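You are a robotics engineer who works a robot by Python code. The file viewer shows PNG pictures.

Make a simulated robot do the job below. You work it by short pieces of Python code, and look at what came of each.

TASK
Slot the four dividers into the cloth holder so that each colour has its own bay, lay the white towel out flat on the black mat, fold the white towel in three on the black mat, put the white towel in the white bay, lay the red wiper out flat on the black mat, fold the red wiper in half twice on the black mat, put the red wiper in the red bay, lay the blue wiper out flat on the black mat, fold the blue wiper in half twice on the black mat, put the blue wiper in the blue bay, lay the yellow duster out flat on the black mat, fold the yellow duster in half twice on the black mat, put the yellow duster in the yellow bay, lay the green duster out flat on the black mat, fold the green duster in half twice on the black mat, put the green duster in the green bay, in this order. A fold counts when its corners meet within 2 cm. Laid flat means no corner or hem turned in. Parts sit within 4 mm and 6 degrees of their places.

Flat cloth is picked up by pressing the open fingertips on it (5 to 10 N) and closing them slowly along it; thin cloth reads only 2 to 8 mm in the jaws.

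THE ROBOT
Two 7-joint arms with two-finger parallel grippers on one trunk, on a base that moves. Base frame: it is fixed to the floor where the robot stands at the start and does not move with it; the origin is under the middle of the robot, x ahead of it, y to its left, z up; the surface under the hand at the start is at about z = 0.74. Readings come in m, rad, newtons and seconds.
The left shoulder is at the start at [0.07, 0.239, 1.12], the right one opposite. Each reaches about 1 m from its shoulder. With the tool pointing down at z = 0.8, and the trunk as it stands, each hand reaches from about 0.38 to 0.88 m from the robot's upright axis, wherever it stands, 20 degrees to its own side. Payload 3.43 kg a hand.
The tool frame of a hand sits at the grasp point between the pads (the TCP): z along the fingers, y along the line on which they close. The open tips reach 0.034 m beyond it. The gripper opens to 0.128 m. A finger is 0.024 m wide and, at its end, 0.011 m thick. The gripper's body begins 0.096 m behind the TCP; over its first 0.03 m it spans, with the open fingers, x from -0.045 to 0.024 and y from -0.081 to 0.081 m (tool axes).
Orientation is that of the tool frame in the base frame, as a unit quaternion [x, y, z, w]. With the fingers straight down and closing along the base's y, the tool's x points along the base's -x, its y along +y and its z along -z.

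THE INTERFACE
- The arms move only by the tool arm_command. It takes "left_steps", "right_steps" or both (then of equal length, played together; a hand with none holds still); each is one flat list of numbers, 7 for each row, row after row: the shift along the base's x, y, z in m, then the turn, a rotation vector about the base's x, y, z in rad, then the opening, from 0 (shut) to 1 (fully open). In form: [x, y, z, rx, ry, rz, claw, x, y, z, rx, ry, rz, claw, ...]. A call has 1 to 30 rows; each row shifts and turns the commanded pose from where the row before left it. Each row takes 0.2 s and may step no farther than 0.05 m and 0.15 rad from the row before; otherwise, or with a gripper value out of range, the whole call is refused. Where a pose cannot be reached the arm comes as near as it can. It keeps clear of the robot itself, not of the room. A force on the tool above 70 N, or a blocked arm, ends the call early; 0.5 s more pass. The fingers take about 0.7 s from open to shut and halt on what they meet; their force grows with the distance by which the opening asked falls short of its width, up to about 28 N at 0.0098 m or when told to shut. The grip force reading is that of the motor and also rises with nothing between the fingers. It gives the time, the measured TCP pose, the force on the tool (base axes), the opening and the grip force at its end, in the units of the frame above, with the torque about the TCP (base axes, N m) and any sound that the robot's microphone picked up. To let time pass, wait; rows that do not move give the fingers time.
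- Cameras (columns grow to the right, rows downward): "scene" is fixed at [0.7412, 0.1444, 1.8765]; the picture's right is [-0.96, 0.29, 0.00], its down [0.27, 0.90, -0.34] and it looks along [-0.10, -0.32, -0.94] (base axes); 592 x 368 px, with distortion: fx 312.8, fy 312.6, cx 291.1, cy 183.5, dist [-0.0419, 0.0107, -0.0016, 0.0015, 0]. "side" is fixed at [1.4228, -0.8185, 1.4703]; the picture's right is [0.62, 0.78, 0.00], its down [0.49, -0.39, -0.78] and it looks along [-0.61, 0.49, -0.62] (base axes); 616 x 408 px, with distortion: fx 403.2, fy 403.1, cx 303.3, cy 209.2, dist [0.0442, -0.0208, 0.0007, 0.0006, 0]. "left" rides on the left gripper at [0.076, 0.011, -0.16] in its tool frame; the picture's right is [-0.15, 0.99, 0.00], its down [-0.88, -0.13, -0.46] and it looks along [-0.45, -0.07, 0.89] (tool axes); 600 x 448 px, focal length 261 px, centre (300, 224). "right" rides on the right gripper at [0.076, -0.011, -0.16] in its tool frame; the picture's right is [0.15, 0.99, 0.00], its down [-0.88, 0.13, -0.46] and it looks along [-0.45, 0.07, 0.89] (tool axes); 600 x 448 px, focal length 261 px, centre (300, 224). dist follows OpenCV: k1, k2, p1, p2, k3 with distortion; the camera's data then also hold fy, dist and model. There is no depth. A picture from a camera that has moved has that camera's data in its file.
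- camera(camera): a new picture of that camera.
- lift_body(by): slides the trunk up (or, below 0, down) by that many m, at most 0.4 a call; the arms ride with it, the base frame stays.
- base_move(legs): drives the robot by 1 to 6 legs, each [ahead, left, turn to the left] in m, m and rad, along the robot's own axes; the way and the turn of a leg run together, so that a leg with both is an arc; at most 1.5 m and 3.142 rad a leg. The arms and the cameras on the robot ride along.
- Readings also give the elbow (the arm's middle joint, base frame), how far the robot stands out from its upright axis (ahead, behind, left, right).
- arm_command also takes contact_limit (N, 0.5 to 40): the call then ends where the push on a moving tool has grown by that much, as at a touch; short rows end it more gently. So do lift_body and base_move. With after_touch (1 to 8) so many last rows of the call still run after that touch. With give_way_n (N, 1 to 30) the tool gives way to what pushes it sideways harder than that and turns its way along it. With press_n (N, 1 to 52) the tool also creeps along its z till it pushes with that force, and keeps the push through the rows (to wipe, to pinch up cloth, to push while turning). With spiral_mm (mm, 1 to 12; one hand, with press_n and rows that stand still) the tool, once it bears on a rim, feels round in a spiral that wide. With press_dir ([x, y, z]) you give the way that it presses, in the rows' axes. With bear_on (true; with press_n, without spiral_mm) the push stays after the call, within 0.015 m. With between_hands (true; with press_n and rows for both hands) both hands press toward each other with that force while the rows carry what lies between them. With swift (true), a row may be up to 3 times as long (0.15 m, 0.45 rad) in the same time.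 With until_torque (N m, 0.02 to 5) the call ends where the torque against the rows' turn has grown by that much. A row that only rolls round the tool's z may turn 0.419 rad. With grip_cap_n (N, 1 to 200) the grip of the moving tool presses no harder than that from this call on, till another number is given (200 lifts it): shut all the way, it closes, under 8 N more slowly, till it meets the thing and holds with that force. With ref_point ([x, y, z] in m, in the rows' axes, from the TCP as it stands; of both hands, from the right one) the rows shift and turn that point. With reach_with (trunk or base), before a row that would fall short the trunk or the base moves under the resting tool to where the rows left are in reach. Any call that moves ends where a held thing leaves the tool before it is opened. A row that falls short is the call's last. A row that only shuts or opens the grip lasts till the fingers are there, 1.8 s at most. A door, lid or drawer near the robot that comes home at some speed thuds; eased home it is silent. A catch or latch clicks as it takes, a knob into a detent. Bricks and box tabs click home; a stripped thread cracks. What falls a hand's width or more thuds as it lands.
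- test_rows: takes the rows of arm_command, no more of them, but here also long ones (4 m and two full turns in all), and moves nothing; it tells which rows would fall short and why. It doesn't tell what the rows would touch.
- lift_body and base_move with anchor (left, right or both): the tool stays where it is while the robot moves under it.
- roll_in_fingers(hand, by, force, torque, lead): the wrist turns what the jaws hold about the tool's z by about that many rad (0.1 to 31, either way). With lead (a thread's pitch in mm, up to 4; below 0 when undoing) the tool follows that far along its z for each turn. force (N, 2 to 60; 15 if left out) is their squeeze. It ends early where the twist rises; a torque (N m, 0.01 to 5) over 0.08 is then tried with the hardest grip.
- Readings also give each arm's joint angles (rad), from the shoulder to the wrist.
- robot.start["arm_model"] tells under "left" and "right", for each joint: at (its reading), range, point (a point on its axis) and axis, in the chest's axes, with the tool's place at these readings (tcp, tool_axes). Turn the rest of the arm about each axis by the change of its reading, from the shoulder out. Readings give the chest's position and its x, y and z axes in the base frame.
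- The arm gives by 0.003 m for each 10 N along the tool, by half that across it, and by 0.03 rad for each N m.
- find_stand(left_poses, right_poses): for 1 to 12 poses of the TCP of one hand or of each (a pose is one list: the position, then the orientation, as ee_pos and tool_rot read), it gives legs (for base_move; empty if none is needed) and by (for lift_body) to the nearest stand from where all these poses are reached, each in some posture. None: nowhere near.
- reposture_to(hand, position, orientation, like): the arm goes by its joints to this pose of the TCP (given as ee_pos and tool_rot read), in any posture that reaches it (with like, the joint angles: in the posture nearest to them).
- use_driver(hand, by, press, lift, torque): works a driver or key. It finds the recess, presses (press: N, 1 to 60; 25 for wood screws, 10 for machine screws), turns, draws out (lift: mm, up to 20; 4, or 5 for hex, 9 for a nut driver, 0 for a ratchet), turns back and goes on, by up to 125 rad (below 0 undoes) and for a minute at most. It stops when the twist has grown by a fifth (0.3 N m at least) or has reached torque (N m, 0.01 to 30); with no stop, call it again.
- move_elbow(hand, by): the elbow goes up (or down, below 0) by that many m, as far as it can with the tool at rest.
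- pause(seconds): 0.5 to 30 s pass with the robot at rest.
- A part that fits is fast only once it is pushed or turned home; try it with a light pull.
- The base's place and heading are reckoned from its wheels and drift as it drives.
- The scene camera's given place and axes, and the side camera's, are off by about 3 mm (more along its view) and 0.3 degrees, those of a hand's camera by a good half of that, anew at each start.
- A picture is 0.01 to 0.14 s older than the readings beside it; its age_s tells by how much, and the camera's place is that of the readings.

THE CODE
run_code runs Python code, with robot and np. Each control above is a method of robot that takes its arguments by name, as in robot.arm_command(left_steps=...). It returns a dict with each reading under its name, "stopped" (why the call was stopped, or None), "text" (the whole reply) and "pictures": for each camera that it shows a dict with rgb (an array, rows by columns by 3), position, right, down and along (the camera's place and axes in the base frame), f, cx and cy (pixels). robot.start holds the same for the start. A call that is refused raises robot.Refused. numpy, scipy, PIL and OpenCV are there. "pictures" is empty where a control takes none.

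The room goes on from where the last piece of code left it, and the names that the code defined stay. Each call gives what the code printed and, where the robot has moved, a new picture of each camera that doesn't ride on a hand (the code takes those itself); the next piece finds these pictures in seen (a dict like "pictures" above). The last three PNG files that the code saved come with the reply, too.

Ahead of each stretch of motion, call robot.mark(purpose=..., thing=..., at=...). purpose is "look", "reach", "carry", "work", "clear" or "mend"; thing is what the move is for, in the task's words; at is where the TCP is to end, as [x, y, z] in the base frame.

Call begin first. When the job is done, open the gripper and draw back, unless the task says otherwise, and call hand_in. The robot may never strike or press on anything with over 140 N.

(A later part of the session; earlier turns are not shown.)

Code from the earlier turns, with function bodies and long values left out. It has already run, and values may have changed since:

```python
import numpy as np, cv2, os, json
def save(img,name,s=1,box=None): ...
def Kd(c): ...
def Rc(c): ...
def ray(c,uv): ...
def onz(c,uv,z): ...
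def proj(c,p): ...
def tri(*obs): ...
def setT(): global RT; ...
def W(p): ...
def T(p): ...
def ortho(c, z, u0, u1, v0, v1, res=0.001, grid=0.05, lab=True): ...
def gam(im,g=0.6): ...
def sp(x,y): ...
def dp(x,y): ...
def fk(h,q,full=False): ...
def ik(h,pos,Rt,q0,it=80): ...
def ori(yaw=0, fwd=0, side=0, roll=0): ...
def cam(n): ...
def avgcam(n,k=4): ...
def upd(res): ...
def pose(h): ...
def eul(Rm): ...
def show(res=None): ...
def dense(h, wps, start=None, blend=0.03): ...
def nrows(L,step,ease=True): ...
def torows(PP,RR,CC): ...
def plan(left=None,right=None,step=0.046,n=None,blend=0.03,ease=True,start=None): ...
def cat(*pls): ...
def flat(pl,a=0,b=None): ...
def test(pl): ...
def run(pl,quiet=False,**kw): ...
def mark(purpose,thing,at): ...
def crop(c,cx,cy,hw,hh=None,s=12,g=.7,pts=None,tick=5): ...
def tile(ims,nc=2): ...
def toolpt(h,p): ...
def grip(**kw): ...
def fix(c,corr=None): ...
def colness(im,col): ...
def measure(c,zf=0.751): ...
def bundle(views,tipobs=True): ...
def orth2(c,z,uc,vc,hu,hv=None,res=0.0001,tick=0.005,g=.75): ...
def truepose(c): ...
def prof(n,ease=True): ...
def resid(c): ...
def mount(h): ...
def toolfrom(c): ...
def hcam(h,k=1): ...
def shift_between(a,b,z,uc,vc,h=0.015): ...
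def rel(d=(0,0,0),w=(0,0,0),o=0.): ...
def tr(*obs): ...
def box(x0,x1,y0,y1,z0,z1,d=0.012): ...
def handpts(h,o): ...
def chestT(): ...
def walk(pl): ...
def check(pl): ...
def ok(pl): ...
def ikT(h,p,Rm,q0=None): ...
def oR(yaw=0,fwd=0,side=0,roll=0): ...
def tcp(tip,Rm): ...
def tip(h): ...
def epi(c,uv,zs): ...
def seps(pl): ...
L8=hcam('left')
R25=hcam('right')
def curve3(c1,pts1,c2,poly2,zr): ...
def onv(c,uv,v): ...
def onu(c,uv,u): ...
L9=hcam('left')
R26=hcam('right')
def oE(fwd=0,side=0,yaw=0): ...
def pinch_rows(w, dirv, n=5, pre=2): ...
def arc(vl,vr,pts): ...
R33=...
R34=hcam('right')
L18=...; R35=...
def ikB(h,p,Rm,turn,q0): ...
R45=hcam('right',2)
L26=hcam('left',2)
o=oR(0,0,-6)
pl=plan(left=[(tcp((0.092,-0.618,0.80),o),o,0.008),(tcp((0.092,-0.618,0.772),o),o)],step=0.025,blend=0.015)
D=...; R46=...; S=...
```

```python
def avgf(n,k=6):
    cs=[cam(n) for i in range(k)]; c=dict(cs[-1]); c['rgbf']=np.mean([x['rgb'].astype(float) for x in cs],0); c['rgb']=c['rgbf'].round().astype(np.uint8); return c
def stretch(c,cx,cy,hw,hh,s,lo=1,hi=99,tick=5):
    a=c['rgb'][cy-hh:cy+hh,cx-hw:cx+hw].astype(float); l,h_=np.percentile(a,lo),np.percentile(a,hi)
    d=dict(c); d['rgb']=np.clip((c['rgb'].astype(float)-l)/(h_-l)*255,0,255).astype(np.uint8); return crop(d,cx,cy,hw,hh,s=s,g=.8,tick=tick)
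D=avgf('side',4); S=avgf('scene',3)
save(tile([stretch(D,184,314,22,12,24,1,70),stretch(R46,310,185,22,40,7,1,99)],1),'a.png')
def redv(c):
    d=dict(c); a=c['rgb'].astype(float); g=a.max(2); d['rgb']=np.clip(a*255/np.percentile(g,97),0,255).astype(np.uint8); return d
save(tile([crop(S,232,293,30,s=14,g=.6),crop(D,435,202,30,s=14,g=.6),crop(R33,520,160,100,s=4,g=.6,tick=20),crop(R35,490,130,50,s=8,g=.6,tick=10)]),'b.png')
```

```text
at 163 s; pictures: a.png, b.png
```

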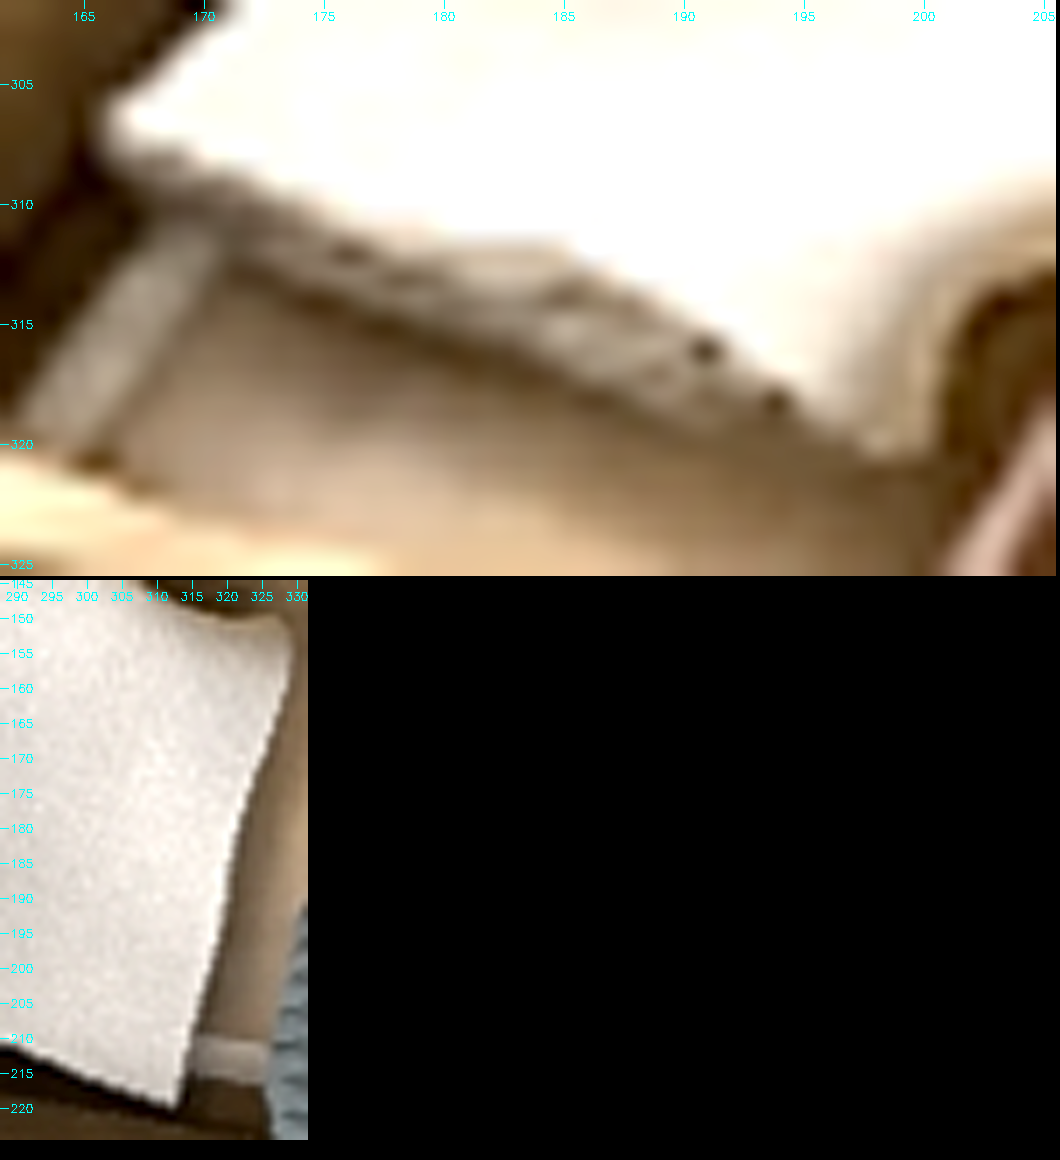

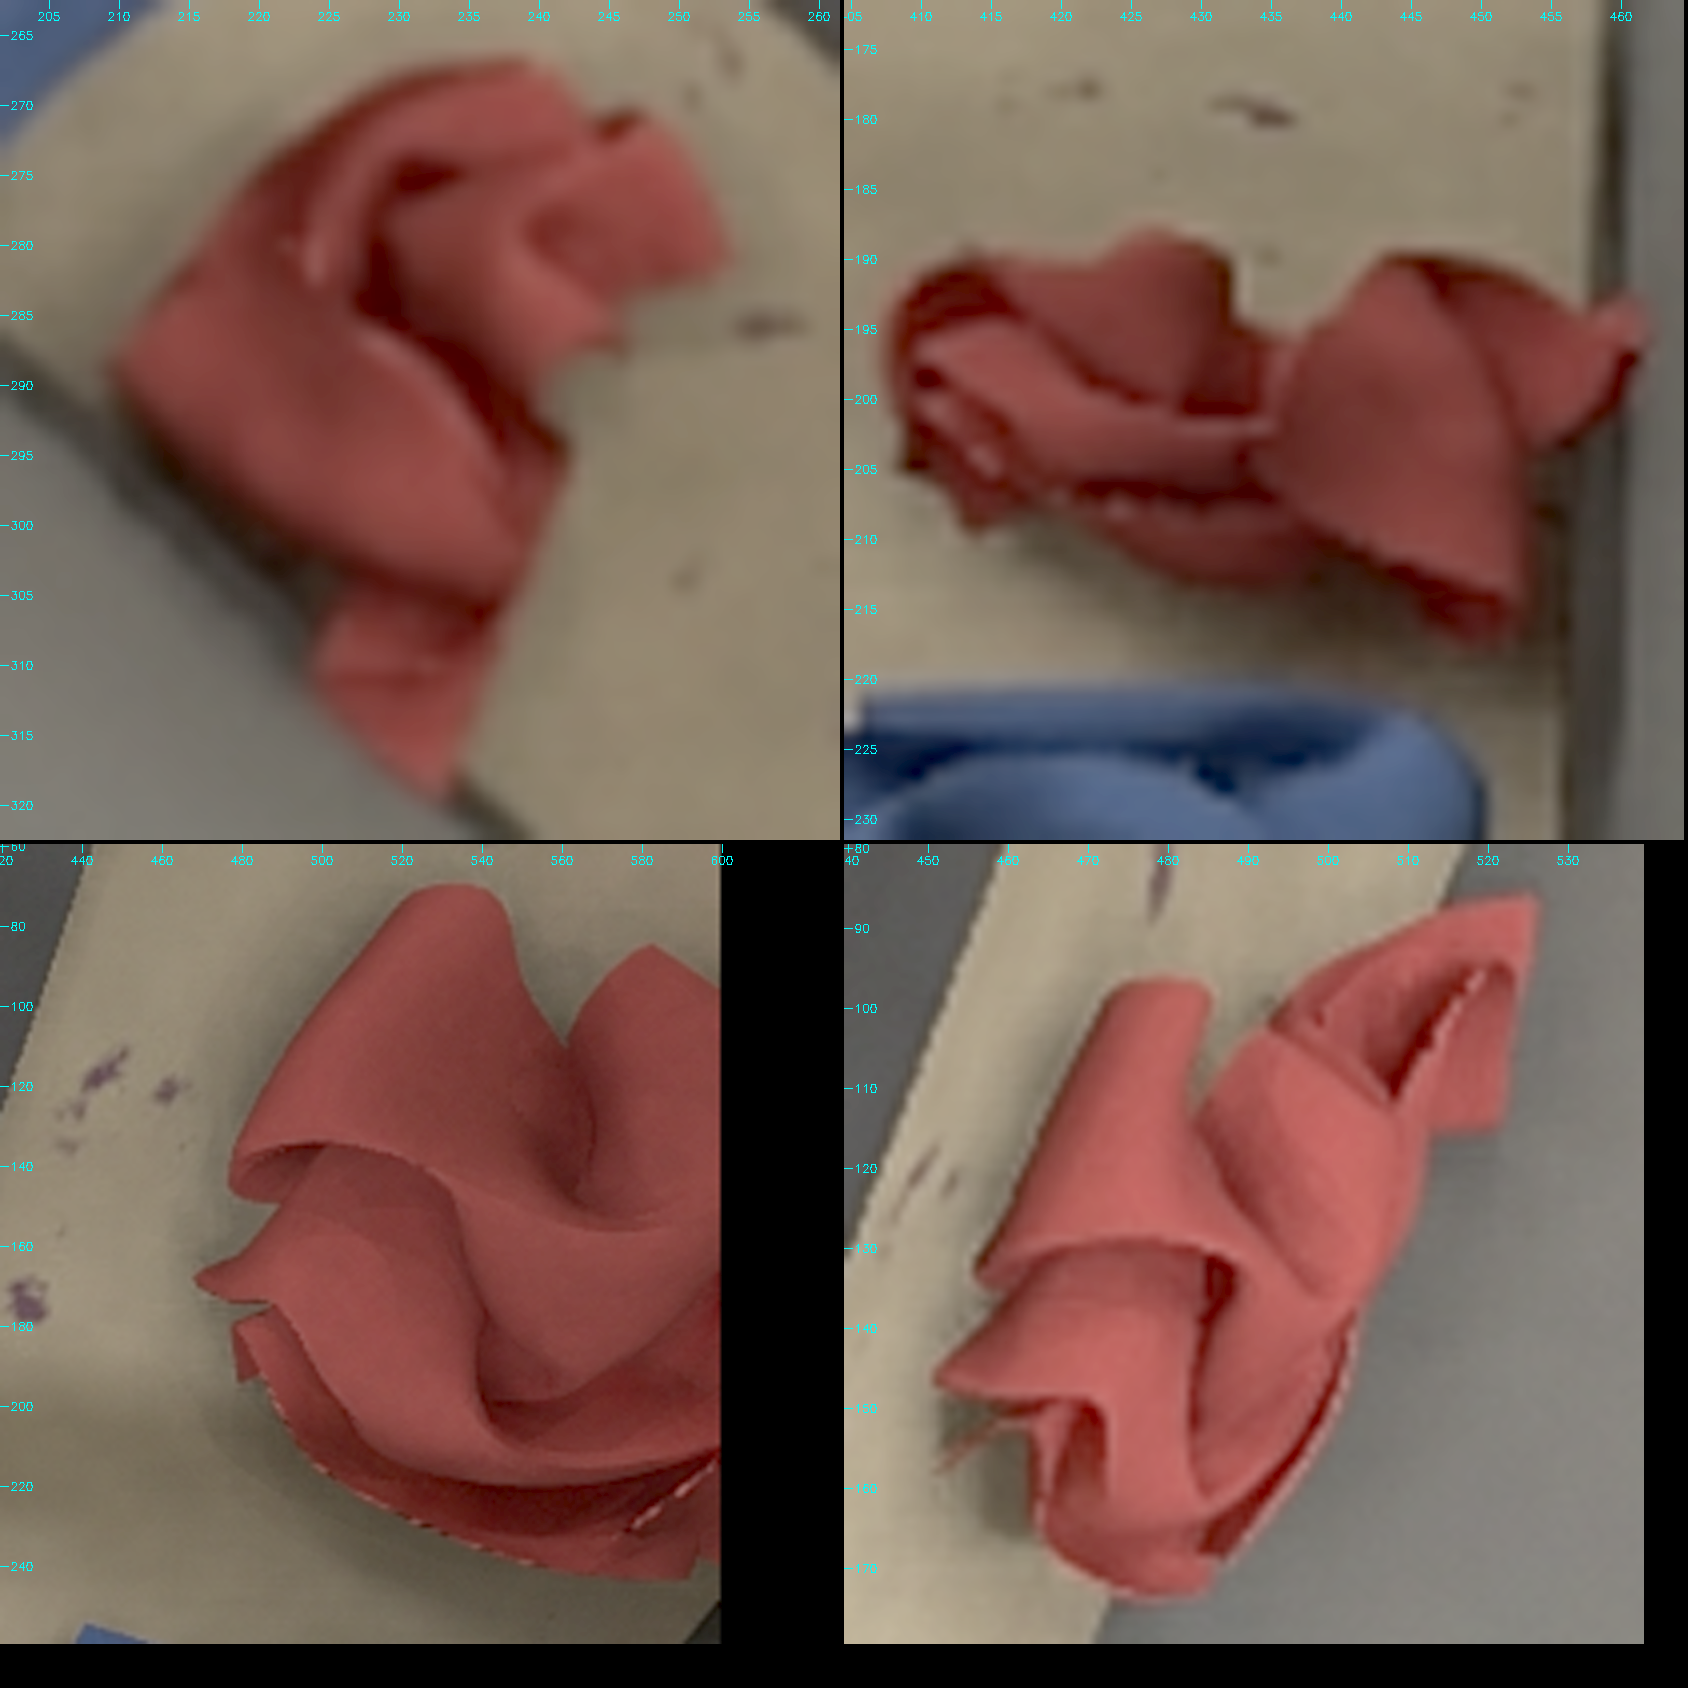

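```python
def at(c,p,half=0.1,px=600,g=.6):
    cf=fix(c); uv=proj(cf,W(p)); d=np.linalg.norm(W(p)-cf['position']); hw=int(half/d*c['f']*1.15); s=max(1,int(round(px/2/hw)))
    return crop(c,uv[0],uv[1],hw,s=s,g=g,tick=10 if s>=4 else 20)
pr=(0.53,-0.27,0.765)
save(tile([at(c,pr) for c in (R25,R26,L8,L9,L18,R35)],3),'a.png')
save(tile([crop(R33,510,170,60,s=8,g=.6,tick=10),crop(R34,510,170,60,s=8,g=.6,tick=10)]),'b.png')
```

```text
at 163 s; pictures: a.png, b.png
```

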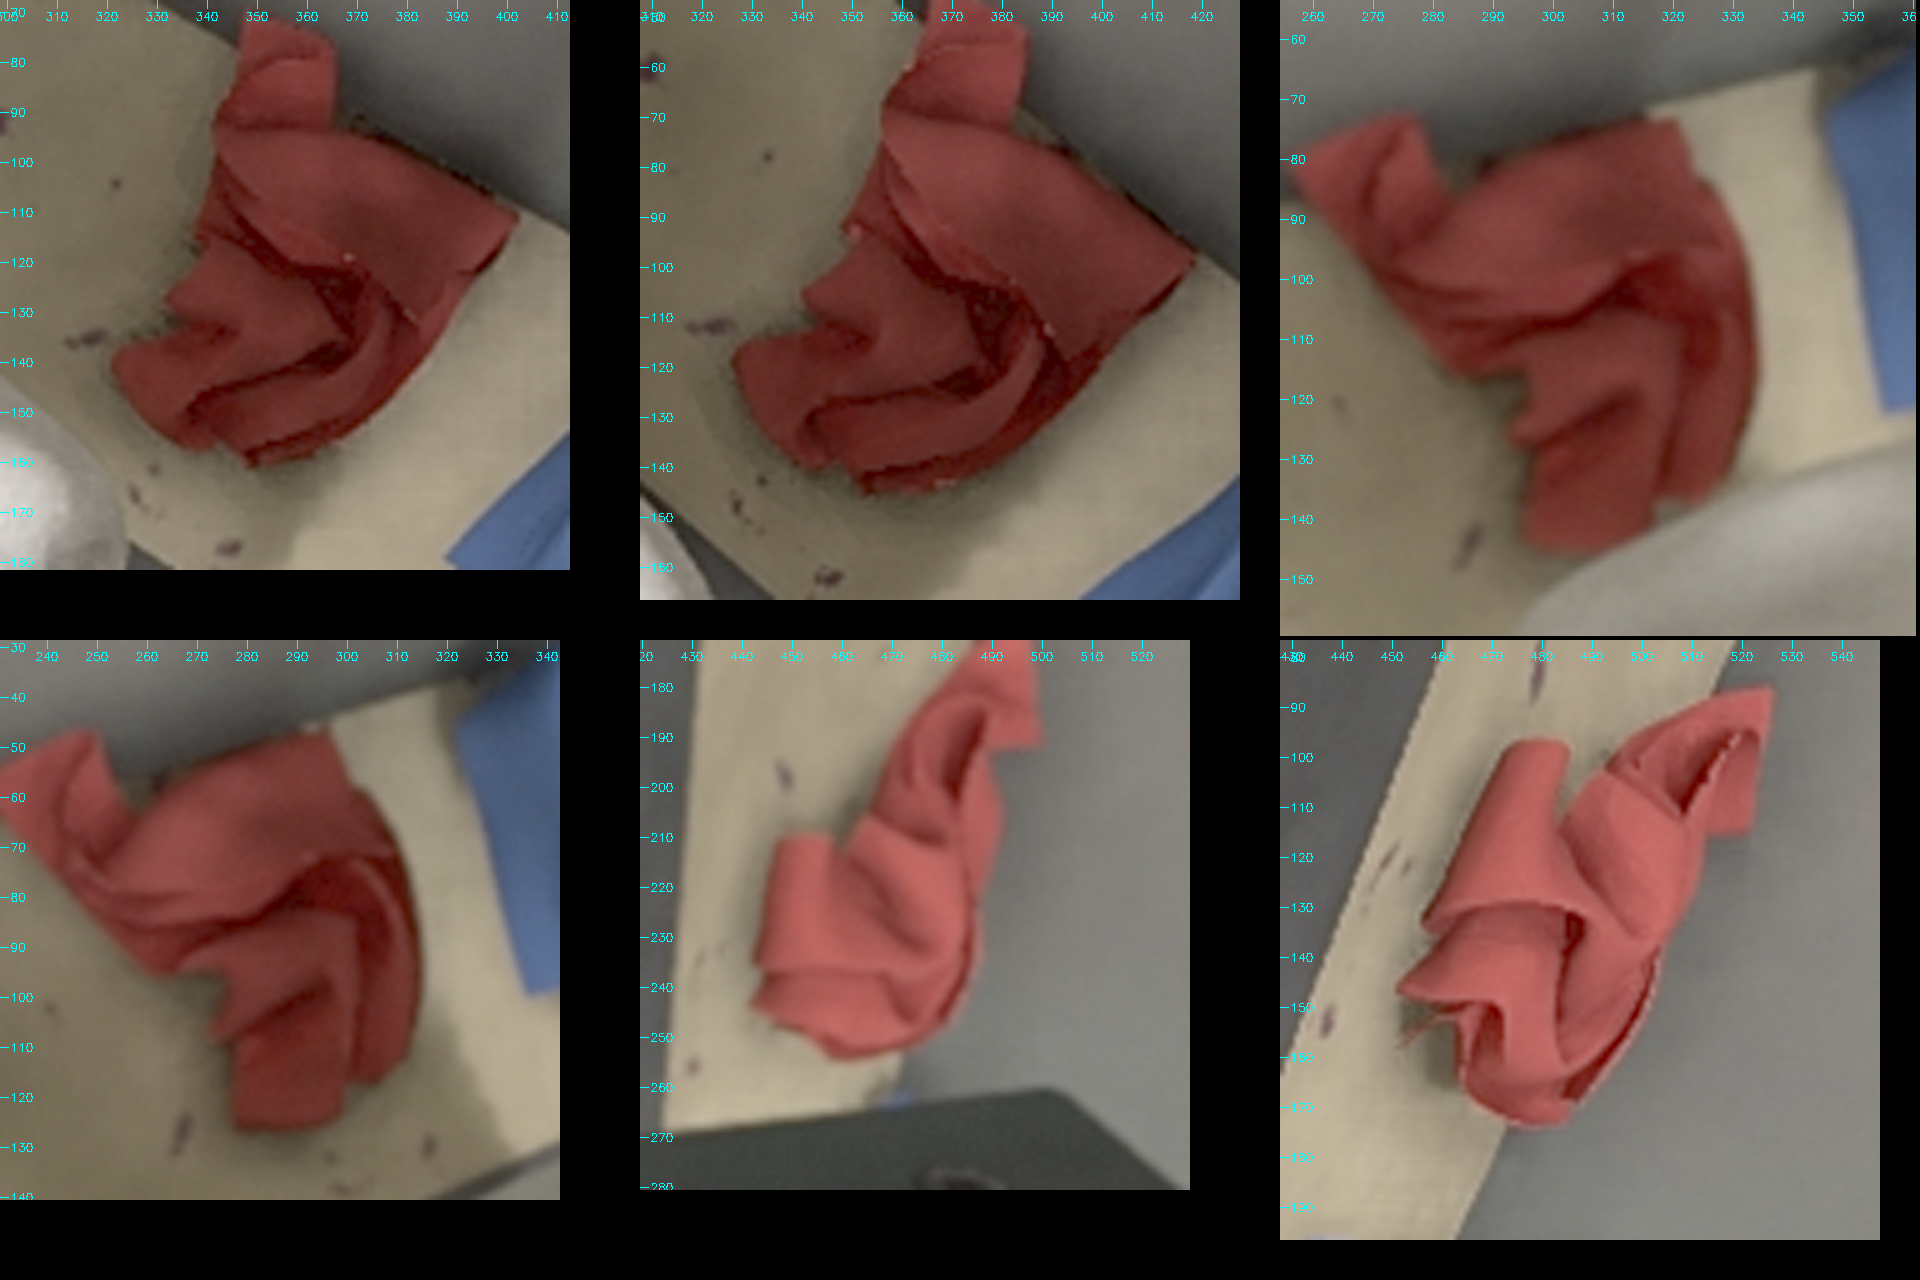

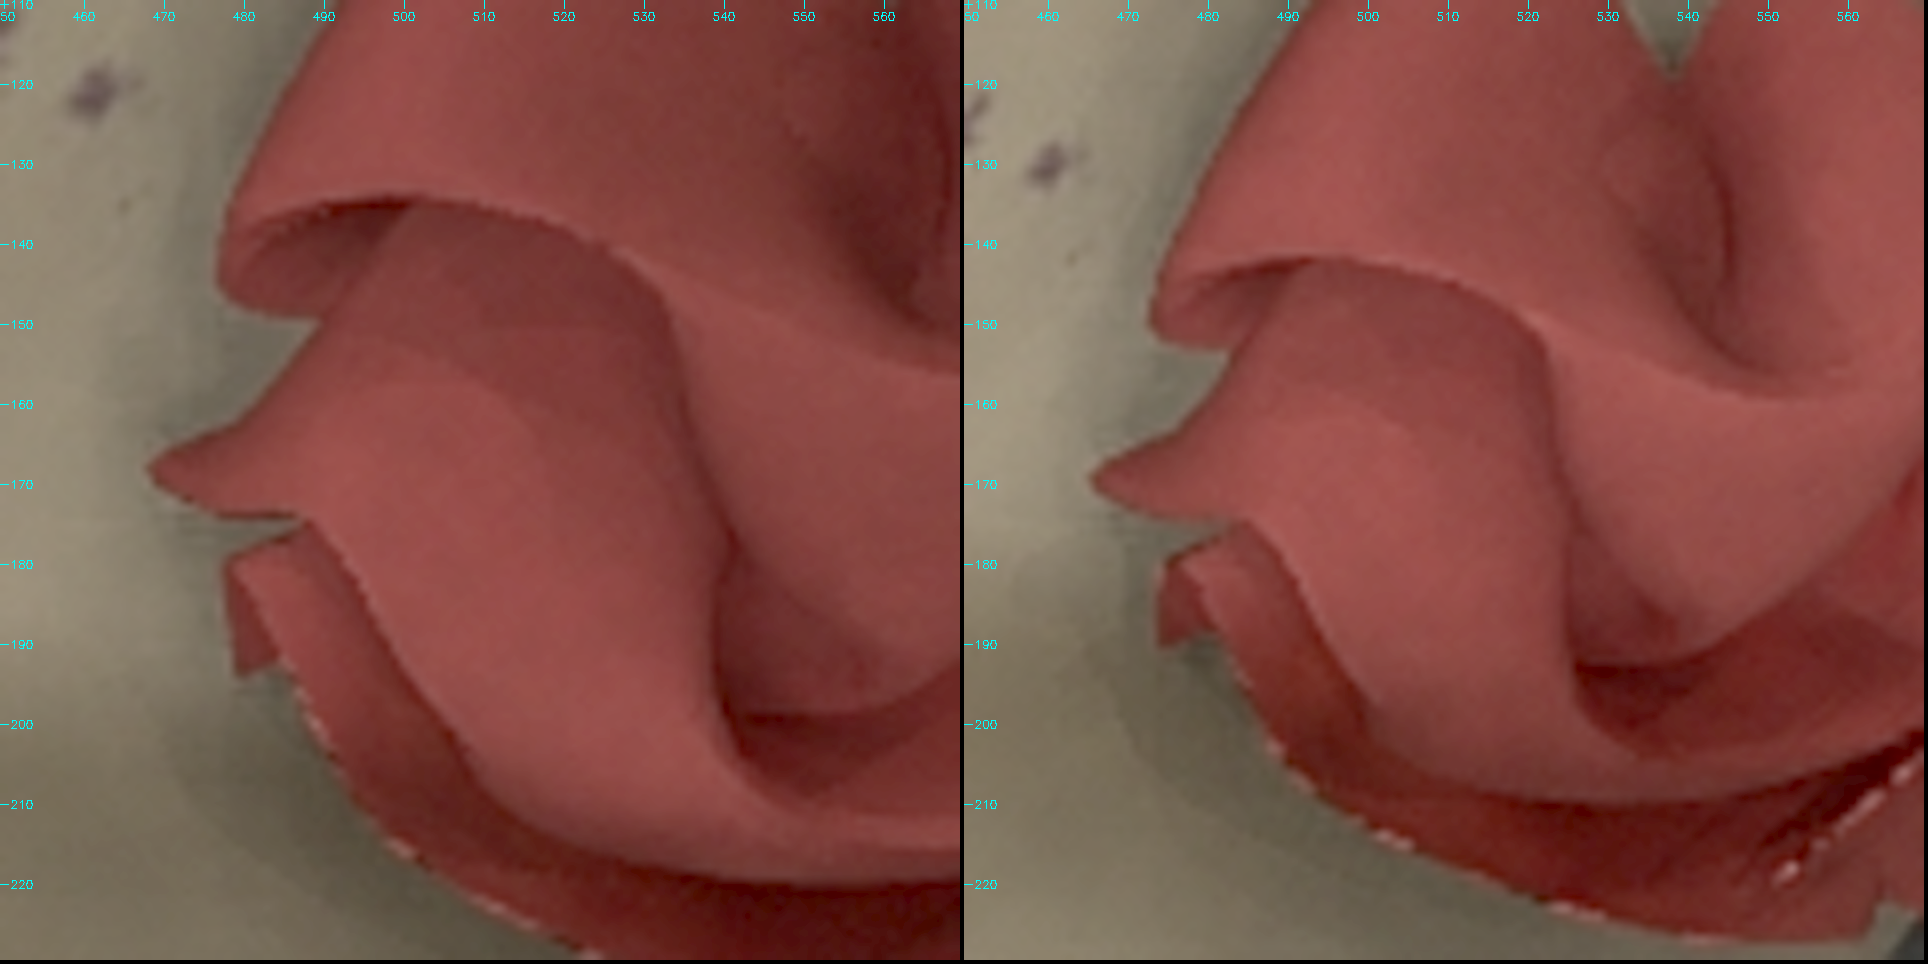

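```python
show()
import inspect
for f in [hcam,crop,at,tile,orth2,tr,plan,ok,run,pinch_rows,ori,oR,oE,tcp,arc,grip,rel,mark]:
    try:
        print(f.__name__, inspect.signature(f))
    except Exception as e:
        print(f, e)
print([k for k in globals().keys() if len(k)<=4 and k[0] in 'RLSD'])
```

```text
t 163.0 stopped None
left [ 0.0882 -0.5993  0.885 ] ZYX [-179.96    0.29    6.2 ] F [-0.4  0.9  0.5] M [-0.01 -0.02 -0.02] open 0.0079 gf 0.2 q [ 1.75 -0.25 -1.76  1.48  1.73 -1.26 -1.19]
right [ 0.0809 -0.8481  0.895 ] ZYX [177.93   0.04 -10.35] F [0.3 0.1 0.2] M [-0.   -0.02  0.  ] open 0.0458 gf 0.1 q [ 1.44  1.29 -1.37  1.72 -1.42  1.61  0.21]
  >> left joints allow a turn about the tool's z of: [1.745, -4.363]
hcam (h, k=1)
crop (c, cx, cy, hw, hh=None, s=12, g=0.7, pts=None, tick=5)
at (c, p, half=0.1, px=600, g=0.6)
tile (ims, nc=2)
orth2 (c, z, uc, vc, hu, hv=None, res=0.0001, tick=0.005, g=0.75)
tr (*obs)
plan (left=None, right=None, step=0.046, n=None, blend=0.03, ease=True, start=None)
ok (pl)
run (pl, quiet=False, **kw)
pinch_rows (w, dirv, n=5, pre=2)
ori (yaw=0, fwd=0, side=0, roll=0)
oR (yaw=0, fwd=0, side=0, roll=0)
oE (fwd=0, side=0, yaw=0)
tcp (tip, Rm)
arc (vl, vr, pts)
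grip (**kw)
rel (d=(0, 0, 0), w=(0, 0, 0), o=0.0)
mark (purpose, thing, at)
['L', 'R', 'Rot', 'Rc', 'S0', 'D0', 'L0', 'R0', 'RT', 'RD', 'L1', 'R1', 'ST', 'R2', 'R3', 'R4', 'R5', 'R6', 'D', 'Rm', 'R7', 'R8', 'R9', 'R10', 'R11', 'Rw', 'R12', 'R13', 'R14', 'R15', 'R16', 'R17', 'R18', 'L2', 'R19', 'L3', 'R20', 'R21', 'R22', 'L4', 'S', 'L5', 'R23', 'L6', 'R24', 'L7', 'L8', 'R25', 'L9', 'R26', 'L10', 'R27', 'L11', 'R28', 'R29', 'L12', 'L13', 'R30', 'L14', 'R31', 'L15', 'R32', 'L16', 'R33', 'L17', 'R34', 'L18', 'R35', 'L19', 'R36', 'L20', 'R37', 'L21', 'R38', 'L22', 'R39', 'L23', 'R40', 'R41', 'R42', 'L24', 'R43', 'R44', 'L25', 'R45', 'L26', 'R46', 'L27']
at 163 s; pictures: none, as the robot has not moved
```

```python
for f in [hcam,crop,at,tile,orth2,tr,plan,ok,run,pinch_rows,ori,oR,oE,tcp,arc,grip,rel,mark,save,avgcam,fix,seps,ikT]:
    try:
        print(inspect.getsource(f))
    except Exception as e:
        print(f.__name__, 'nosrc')
S=avgcam('scene',6); D=avgcam('side',6)
save(S['rgb'],'s',3); save(D['rgb'],'d',3)
```

```text
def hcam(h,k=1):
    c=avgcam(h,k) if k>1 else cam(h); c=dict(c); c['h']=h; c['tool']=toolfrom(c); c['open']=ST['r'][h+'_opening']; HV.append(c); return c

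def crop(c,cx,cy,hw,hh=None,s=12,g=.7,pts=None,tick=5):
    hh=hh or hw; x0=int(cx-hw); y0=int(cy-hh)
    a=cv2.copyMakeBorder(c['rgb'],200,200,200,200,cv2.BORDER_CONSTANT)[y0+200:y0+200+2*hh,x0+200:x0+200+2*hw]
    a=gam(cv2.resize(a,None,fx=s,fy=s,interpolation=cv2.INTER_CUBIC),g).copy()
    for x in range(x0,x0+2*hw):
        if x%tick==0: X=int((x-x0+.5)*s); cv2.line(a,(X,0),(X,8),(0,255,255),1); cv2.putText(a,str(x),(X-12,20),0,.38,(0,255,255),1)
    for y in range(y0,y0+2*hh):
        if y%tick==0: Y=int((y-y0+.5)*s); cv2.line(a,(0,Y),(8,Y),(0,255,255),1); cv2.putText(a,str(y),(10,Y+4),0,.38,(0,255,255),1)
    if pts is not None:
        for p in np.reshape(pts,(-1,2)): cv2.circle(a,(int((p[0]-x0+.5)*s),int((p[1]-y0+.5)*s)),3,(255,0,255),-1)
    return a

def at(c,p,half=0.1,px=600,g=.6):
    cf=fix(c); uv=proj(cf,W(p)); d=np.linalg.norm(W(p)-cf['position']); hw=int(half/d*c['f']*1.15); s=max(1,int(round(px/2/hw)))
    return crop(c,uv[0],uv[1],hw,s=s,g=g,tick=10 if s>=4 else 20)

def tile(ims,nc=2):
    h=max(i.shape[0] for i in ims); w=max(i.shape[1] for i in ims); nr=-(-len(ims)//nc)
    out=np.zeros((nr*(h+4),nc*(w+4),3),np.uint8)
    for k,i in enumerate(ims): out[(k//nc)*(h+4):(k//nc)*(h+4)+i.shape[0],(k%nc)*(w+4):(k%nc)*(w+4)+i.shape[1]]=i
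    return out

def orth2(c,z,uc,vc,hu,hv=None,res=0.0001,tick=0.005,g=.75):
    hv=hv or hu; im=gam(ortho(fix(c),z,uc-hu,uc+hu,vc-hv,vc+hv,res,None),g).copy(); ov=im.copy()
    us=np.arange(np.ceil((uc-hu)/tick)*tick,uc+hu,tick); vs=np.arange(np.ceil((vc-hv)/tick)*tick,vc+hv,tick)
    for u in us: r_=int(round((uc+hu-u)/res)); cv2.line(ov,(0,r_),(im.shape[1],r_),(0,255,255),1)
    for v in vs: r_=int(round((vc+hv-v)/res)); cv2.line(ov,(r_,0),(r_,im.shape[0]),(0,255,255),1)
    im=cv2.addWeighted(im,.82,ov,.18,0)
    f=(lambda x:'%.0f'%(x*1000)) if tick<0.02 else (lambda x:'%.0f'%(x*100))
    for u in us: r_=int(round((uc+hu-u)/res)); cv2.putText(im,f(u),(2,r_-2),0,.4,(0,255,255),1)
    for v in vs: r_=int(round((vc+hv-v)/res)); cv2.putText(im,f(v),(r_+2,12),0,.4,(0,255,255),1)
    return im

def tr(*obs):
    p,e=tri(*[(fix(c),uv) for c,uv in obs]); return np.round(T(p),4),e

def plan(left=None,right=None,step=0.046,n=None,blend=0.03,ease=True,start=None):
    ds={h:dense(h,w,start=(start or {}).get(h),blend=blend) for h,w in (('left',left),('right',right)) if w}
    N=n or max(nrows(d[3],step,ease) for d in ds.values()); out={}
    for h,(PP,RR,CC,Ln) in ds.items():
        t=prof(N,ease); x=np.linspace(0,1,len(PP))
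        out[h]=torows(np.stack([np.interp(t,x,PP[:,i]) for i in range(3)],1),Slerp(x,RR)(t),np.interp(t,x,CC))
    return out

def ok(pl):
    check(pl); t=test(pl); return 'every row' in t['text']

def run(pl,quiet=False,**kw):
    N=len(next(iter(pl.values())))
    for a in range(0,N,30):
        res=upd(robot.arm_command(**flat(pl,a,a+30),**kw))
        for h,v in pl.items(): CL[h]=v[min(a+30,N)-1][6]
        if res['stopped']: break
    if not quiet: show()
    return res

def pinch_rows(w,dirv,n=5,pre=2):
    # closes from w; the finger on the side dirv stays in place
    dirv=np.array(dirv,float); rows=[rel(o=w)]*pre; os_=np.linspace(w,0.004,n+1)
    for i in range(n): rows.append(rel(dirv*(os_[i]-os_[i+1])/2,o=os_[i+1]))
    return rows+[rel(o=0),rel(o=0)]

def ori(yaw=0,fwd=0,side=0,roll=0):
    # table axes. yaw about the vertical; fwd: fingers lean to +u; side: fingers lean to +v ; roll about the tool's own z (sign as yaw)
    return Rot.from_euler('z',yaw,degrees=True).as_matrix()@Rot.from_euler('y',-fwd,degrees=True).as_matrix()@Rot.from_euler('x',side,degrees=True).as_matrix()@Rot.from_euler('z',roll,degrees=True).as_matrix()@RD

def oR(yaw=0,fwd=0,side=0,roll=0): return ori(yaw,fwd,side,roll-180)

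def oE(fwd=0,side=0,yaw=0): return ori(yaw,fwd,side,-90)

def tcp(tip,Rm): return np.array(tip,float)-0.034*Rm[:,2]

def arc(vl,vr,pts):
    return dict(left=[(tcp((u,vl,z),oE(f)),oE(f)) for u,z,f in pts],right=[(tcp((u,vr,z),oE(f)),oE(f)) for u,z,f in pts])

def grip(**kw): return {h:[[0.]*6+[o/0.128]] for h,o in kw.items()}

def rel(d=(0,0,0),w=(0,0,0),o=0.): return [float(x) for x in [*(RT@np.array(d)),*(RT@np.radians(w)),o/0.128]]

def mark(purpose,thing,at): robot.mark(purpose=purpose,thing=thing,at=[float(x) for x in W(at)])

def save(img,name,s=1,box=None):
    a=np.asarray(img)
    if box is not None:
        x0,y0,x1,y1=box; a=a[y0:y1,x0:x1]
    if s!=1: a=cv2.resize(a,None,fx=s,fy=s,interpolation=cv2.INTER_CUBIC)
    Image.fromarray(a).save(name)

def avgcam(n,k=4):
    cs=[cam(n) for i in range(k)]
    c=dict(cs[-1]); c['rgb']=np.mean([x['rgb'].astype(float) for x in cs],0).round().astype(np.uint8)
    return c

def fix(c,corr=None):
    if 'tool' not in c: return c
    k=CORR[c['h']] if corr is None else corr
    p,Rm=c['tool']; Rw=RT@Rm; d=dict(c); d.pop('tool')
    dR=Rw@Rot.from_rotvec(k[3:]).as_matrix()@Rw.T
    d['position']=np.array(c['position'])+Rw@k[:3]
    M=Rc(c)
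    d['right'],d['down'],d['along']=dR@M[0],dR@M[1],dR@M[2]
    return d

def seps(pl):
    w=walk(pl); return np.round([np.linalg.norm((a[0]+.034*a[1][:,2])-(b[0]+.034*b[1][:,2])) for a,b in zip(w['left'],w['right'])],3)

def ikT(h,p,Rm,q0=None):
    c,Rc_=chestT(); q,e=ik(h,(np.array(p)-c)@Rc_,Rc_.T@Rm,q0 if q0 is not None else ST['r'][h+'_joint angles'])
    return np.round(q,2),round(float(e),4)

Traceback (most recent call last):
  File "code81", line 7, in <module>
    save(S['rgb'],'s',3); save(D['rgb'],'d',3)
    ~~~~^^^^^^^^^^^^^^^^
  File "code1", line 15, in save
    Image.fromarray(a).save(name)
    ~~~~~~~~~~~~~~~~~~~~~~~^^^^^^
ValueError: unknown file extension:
at 163 s; pictures: none, as the robot has not moved
```

```python
save(S['rgb'],'s.png',3); save(D['rgb'],'d.png',3)
pr=(0.52,-0.255,0.77)
save(tile([at(c,pr,0.11,600) for c in (R33,R34,R35,L18,S,D)],3),'t.png')
```

```text
at 163 s; pictures: s.png, d.png
```

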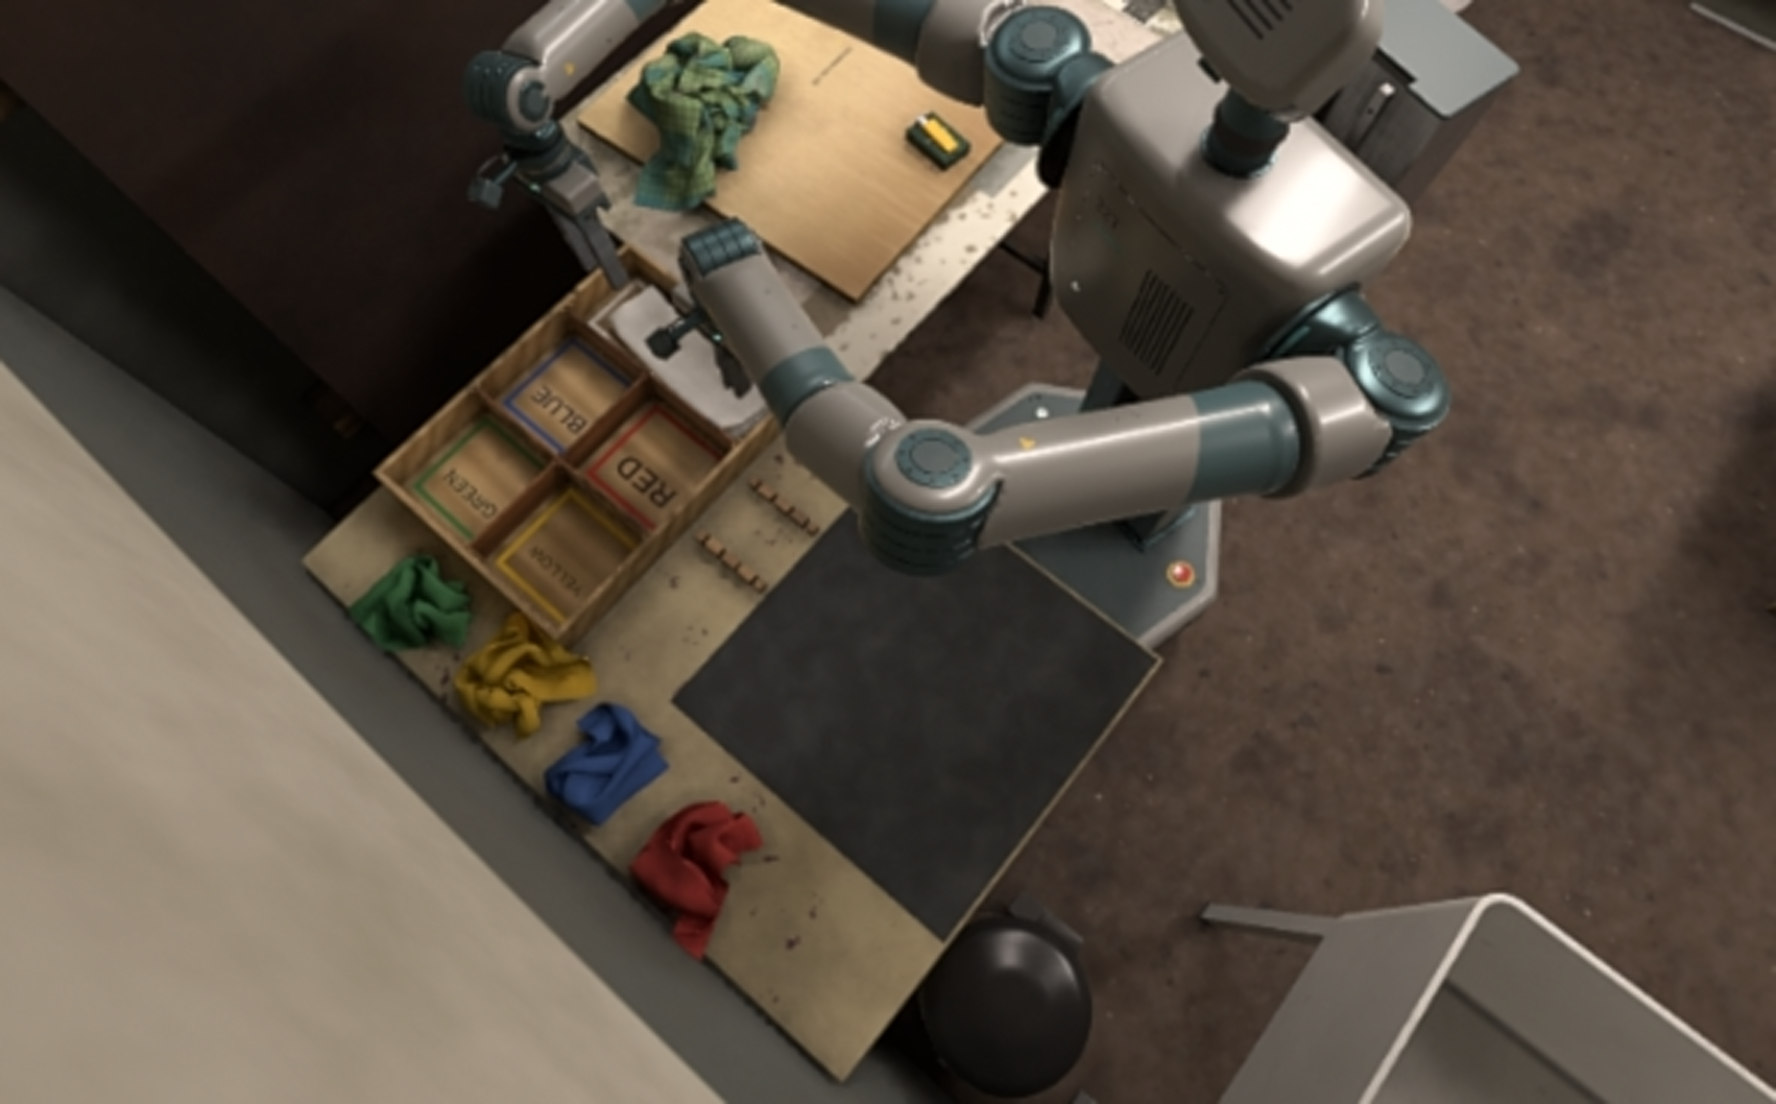

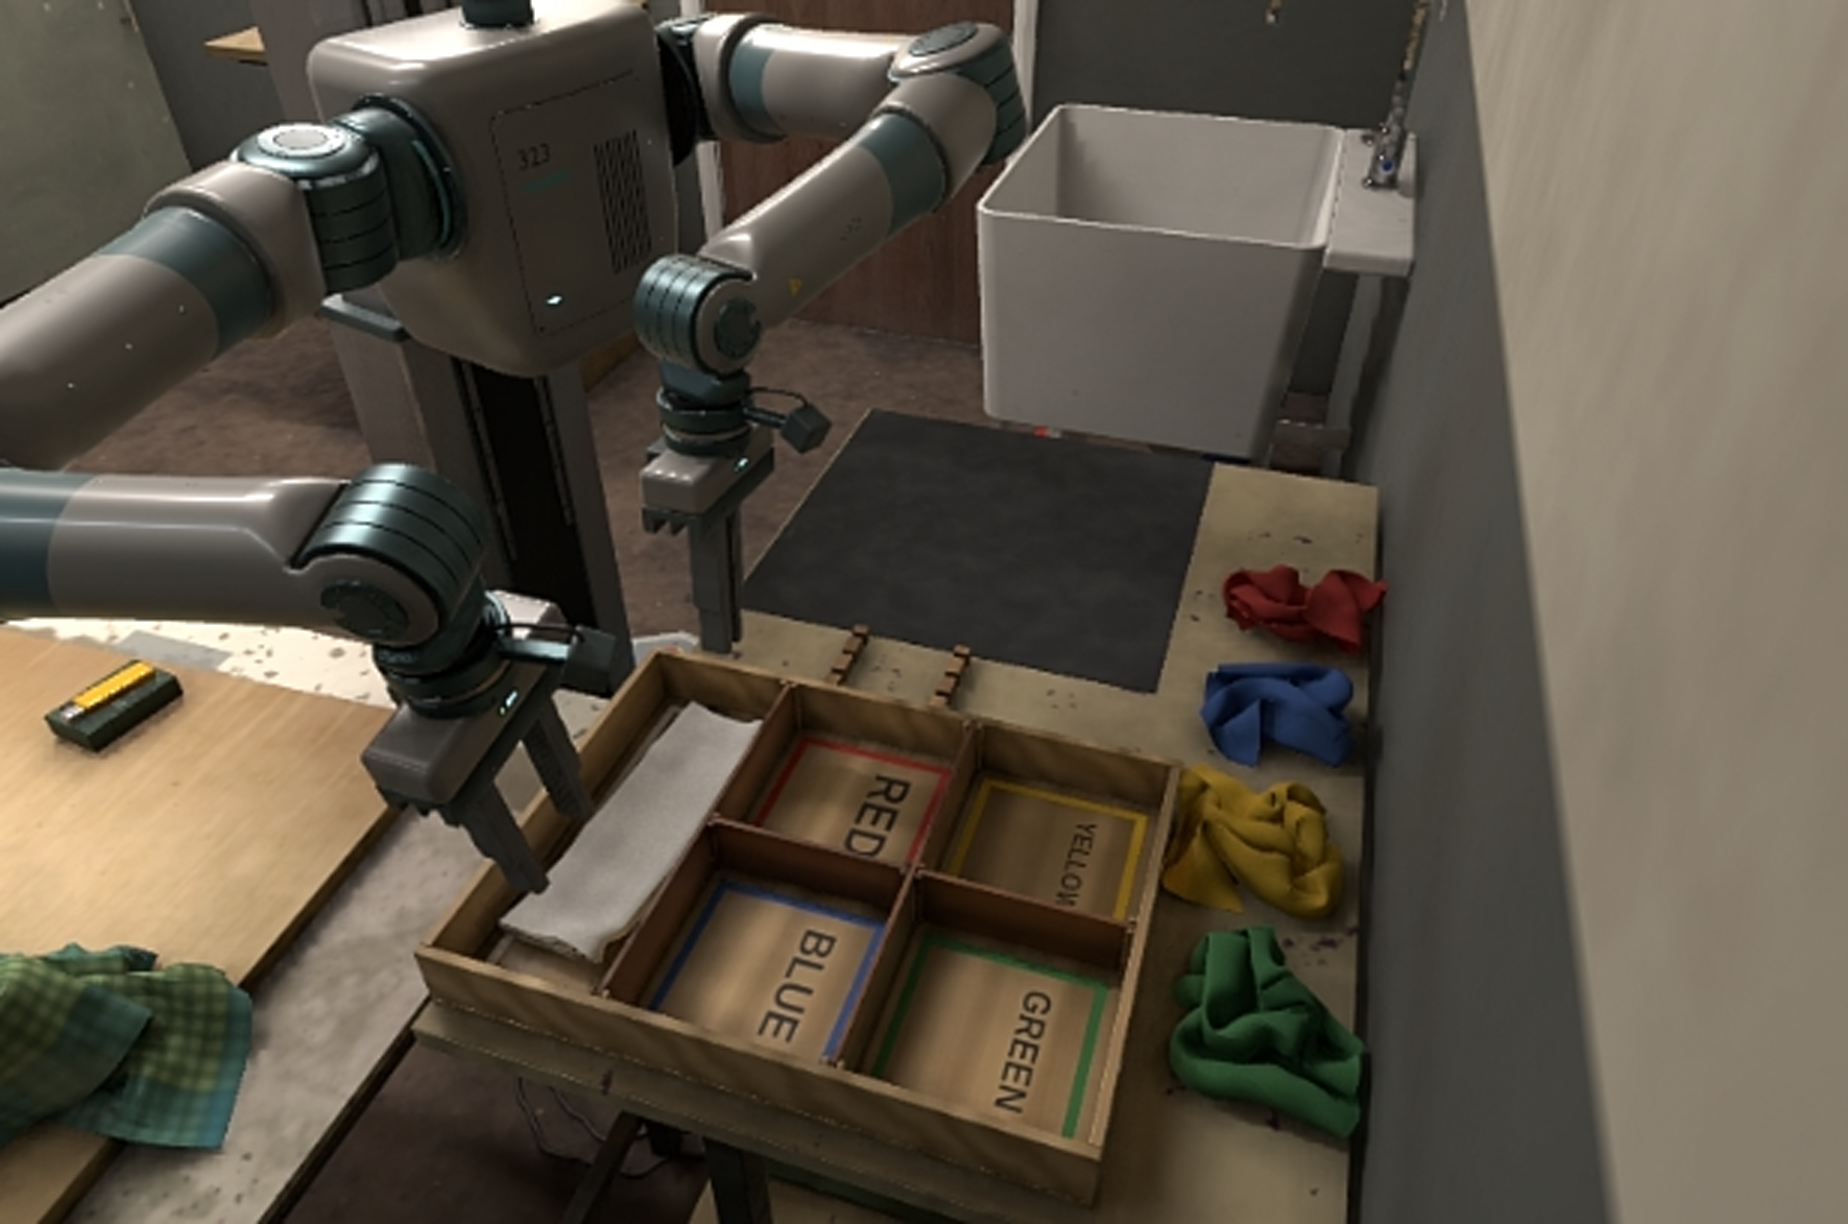

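```python
pr=(0.52,-0.255,0.77)
ims=[at(c,pr,0.11,600) for c in (R33,R34,R35,L18,S,D)]
print([i.shape for i in ims])
save(tile(ims[:4],2),'t.png'); save(tile(ims[4:],2),'t2.png')
for n in ['R25','R26','R33','R34','R35','L8','L9','L18']:
    print(n, np.round(T(globals()[n]['position']),3))
```

```text
[(524, 524, 3), (666, 666, 3), (544, 544, 3), (620, 620, 3), (630, 630, 3), (574, 574, 3)]
R25 [ 0.363 -0.351  1.253]
R26 [ 0.365 -0.351  1.223]
R33 [ 0.35  -0.254  0.954]
R34 [ 0.303 -0.248  0.97 ]
R35 [ 0.06  -0.251  0.921]
L8 [ 0.354 -0.054  1.25 ]
L9 [ 0.366 -0.024  1.21 ]
L18 [ 0.08  -0.02   0.934]
at 163 s; pictures: t.png, t2.png
```

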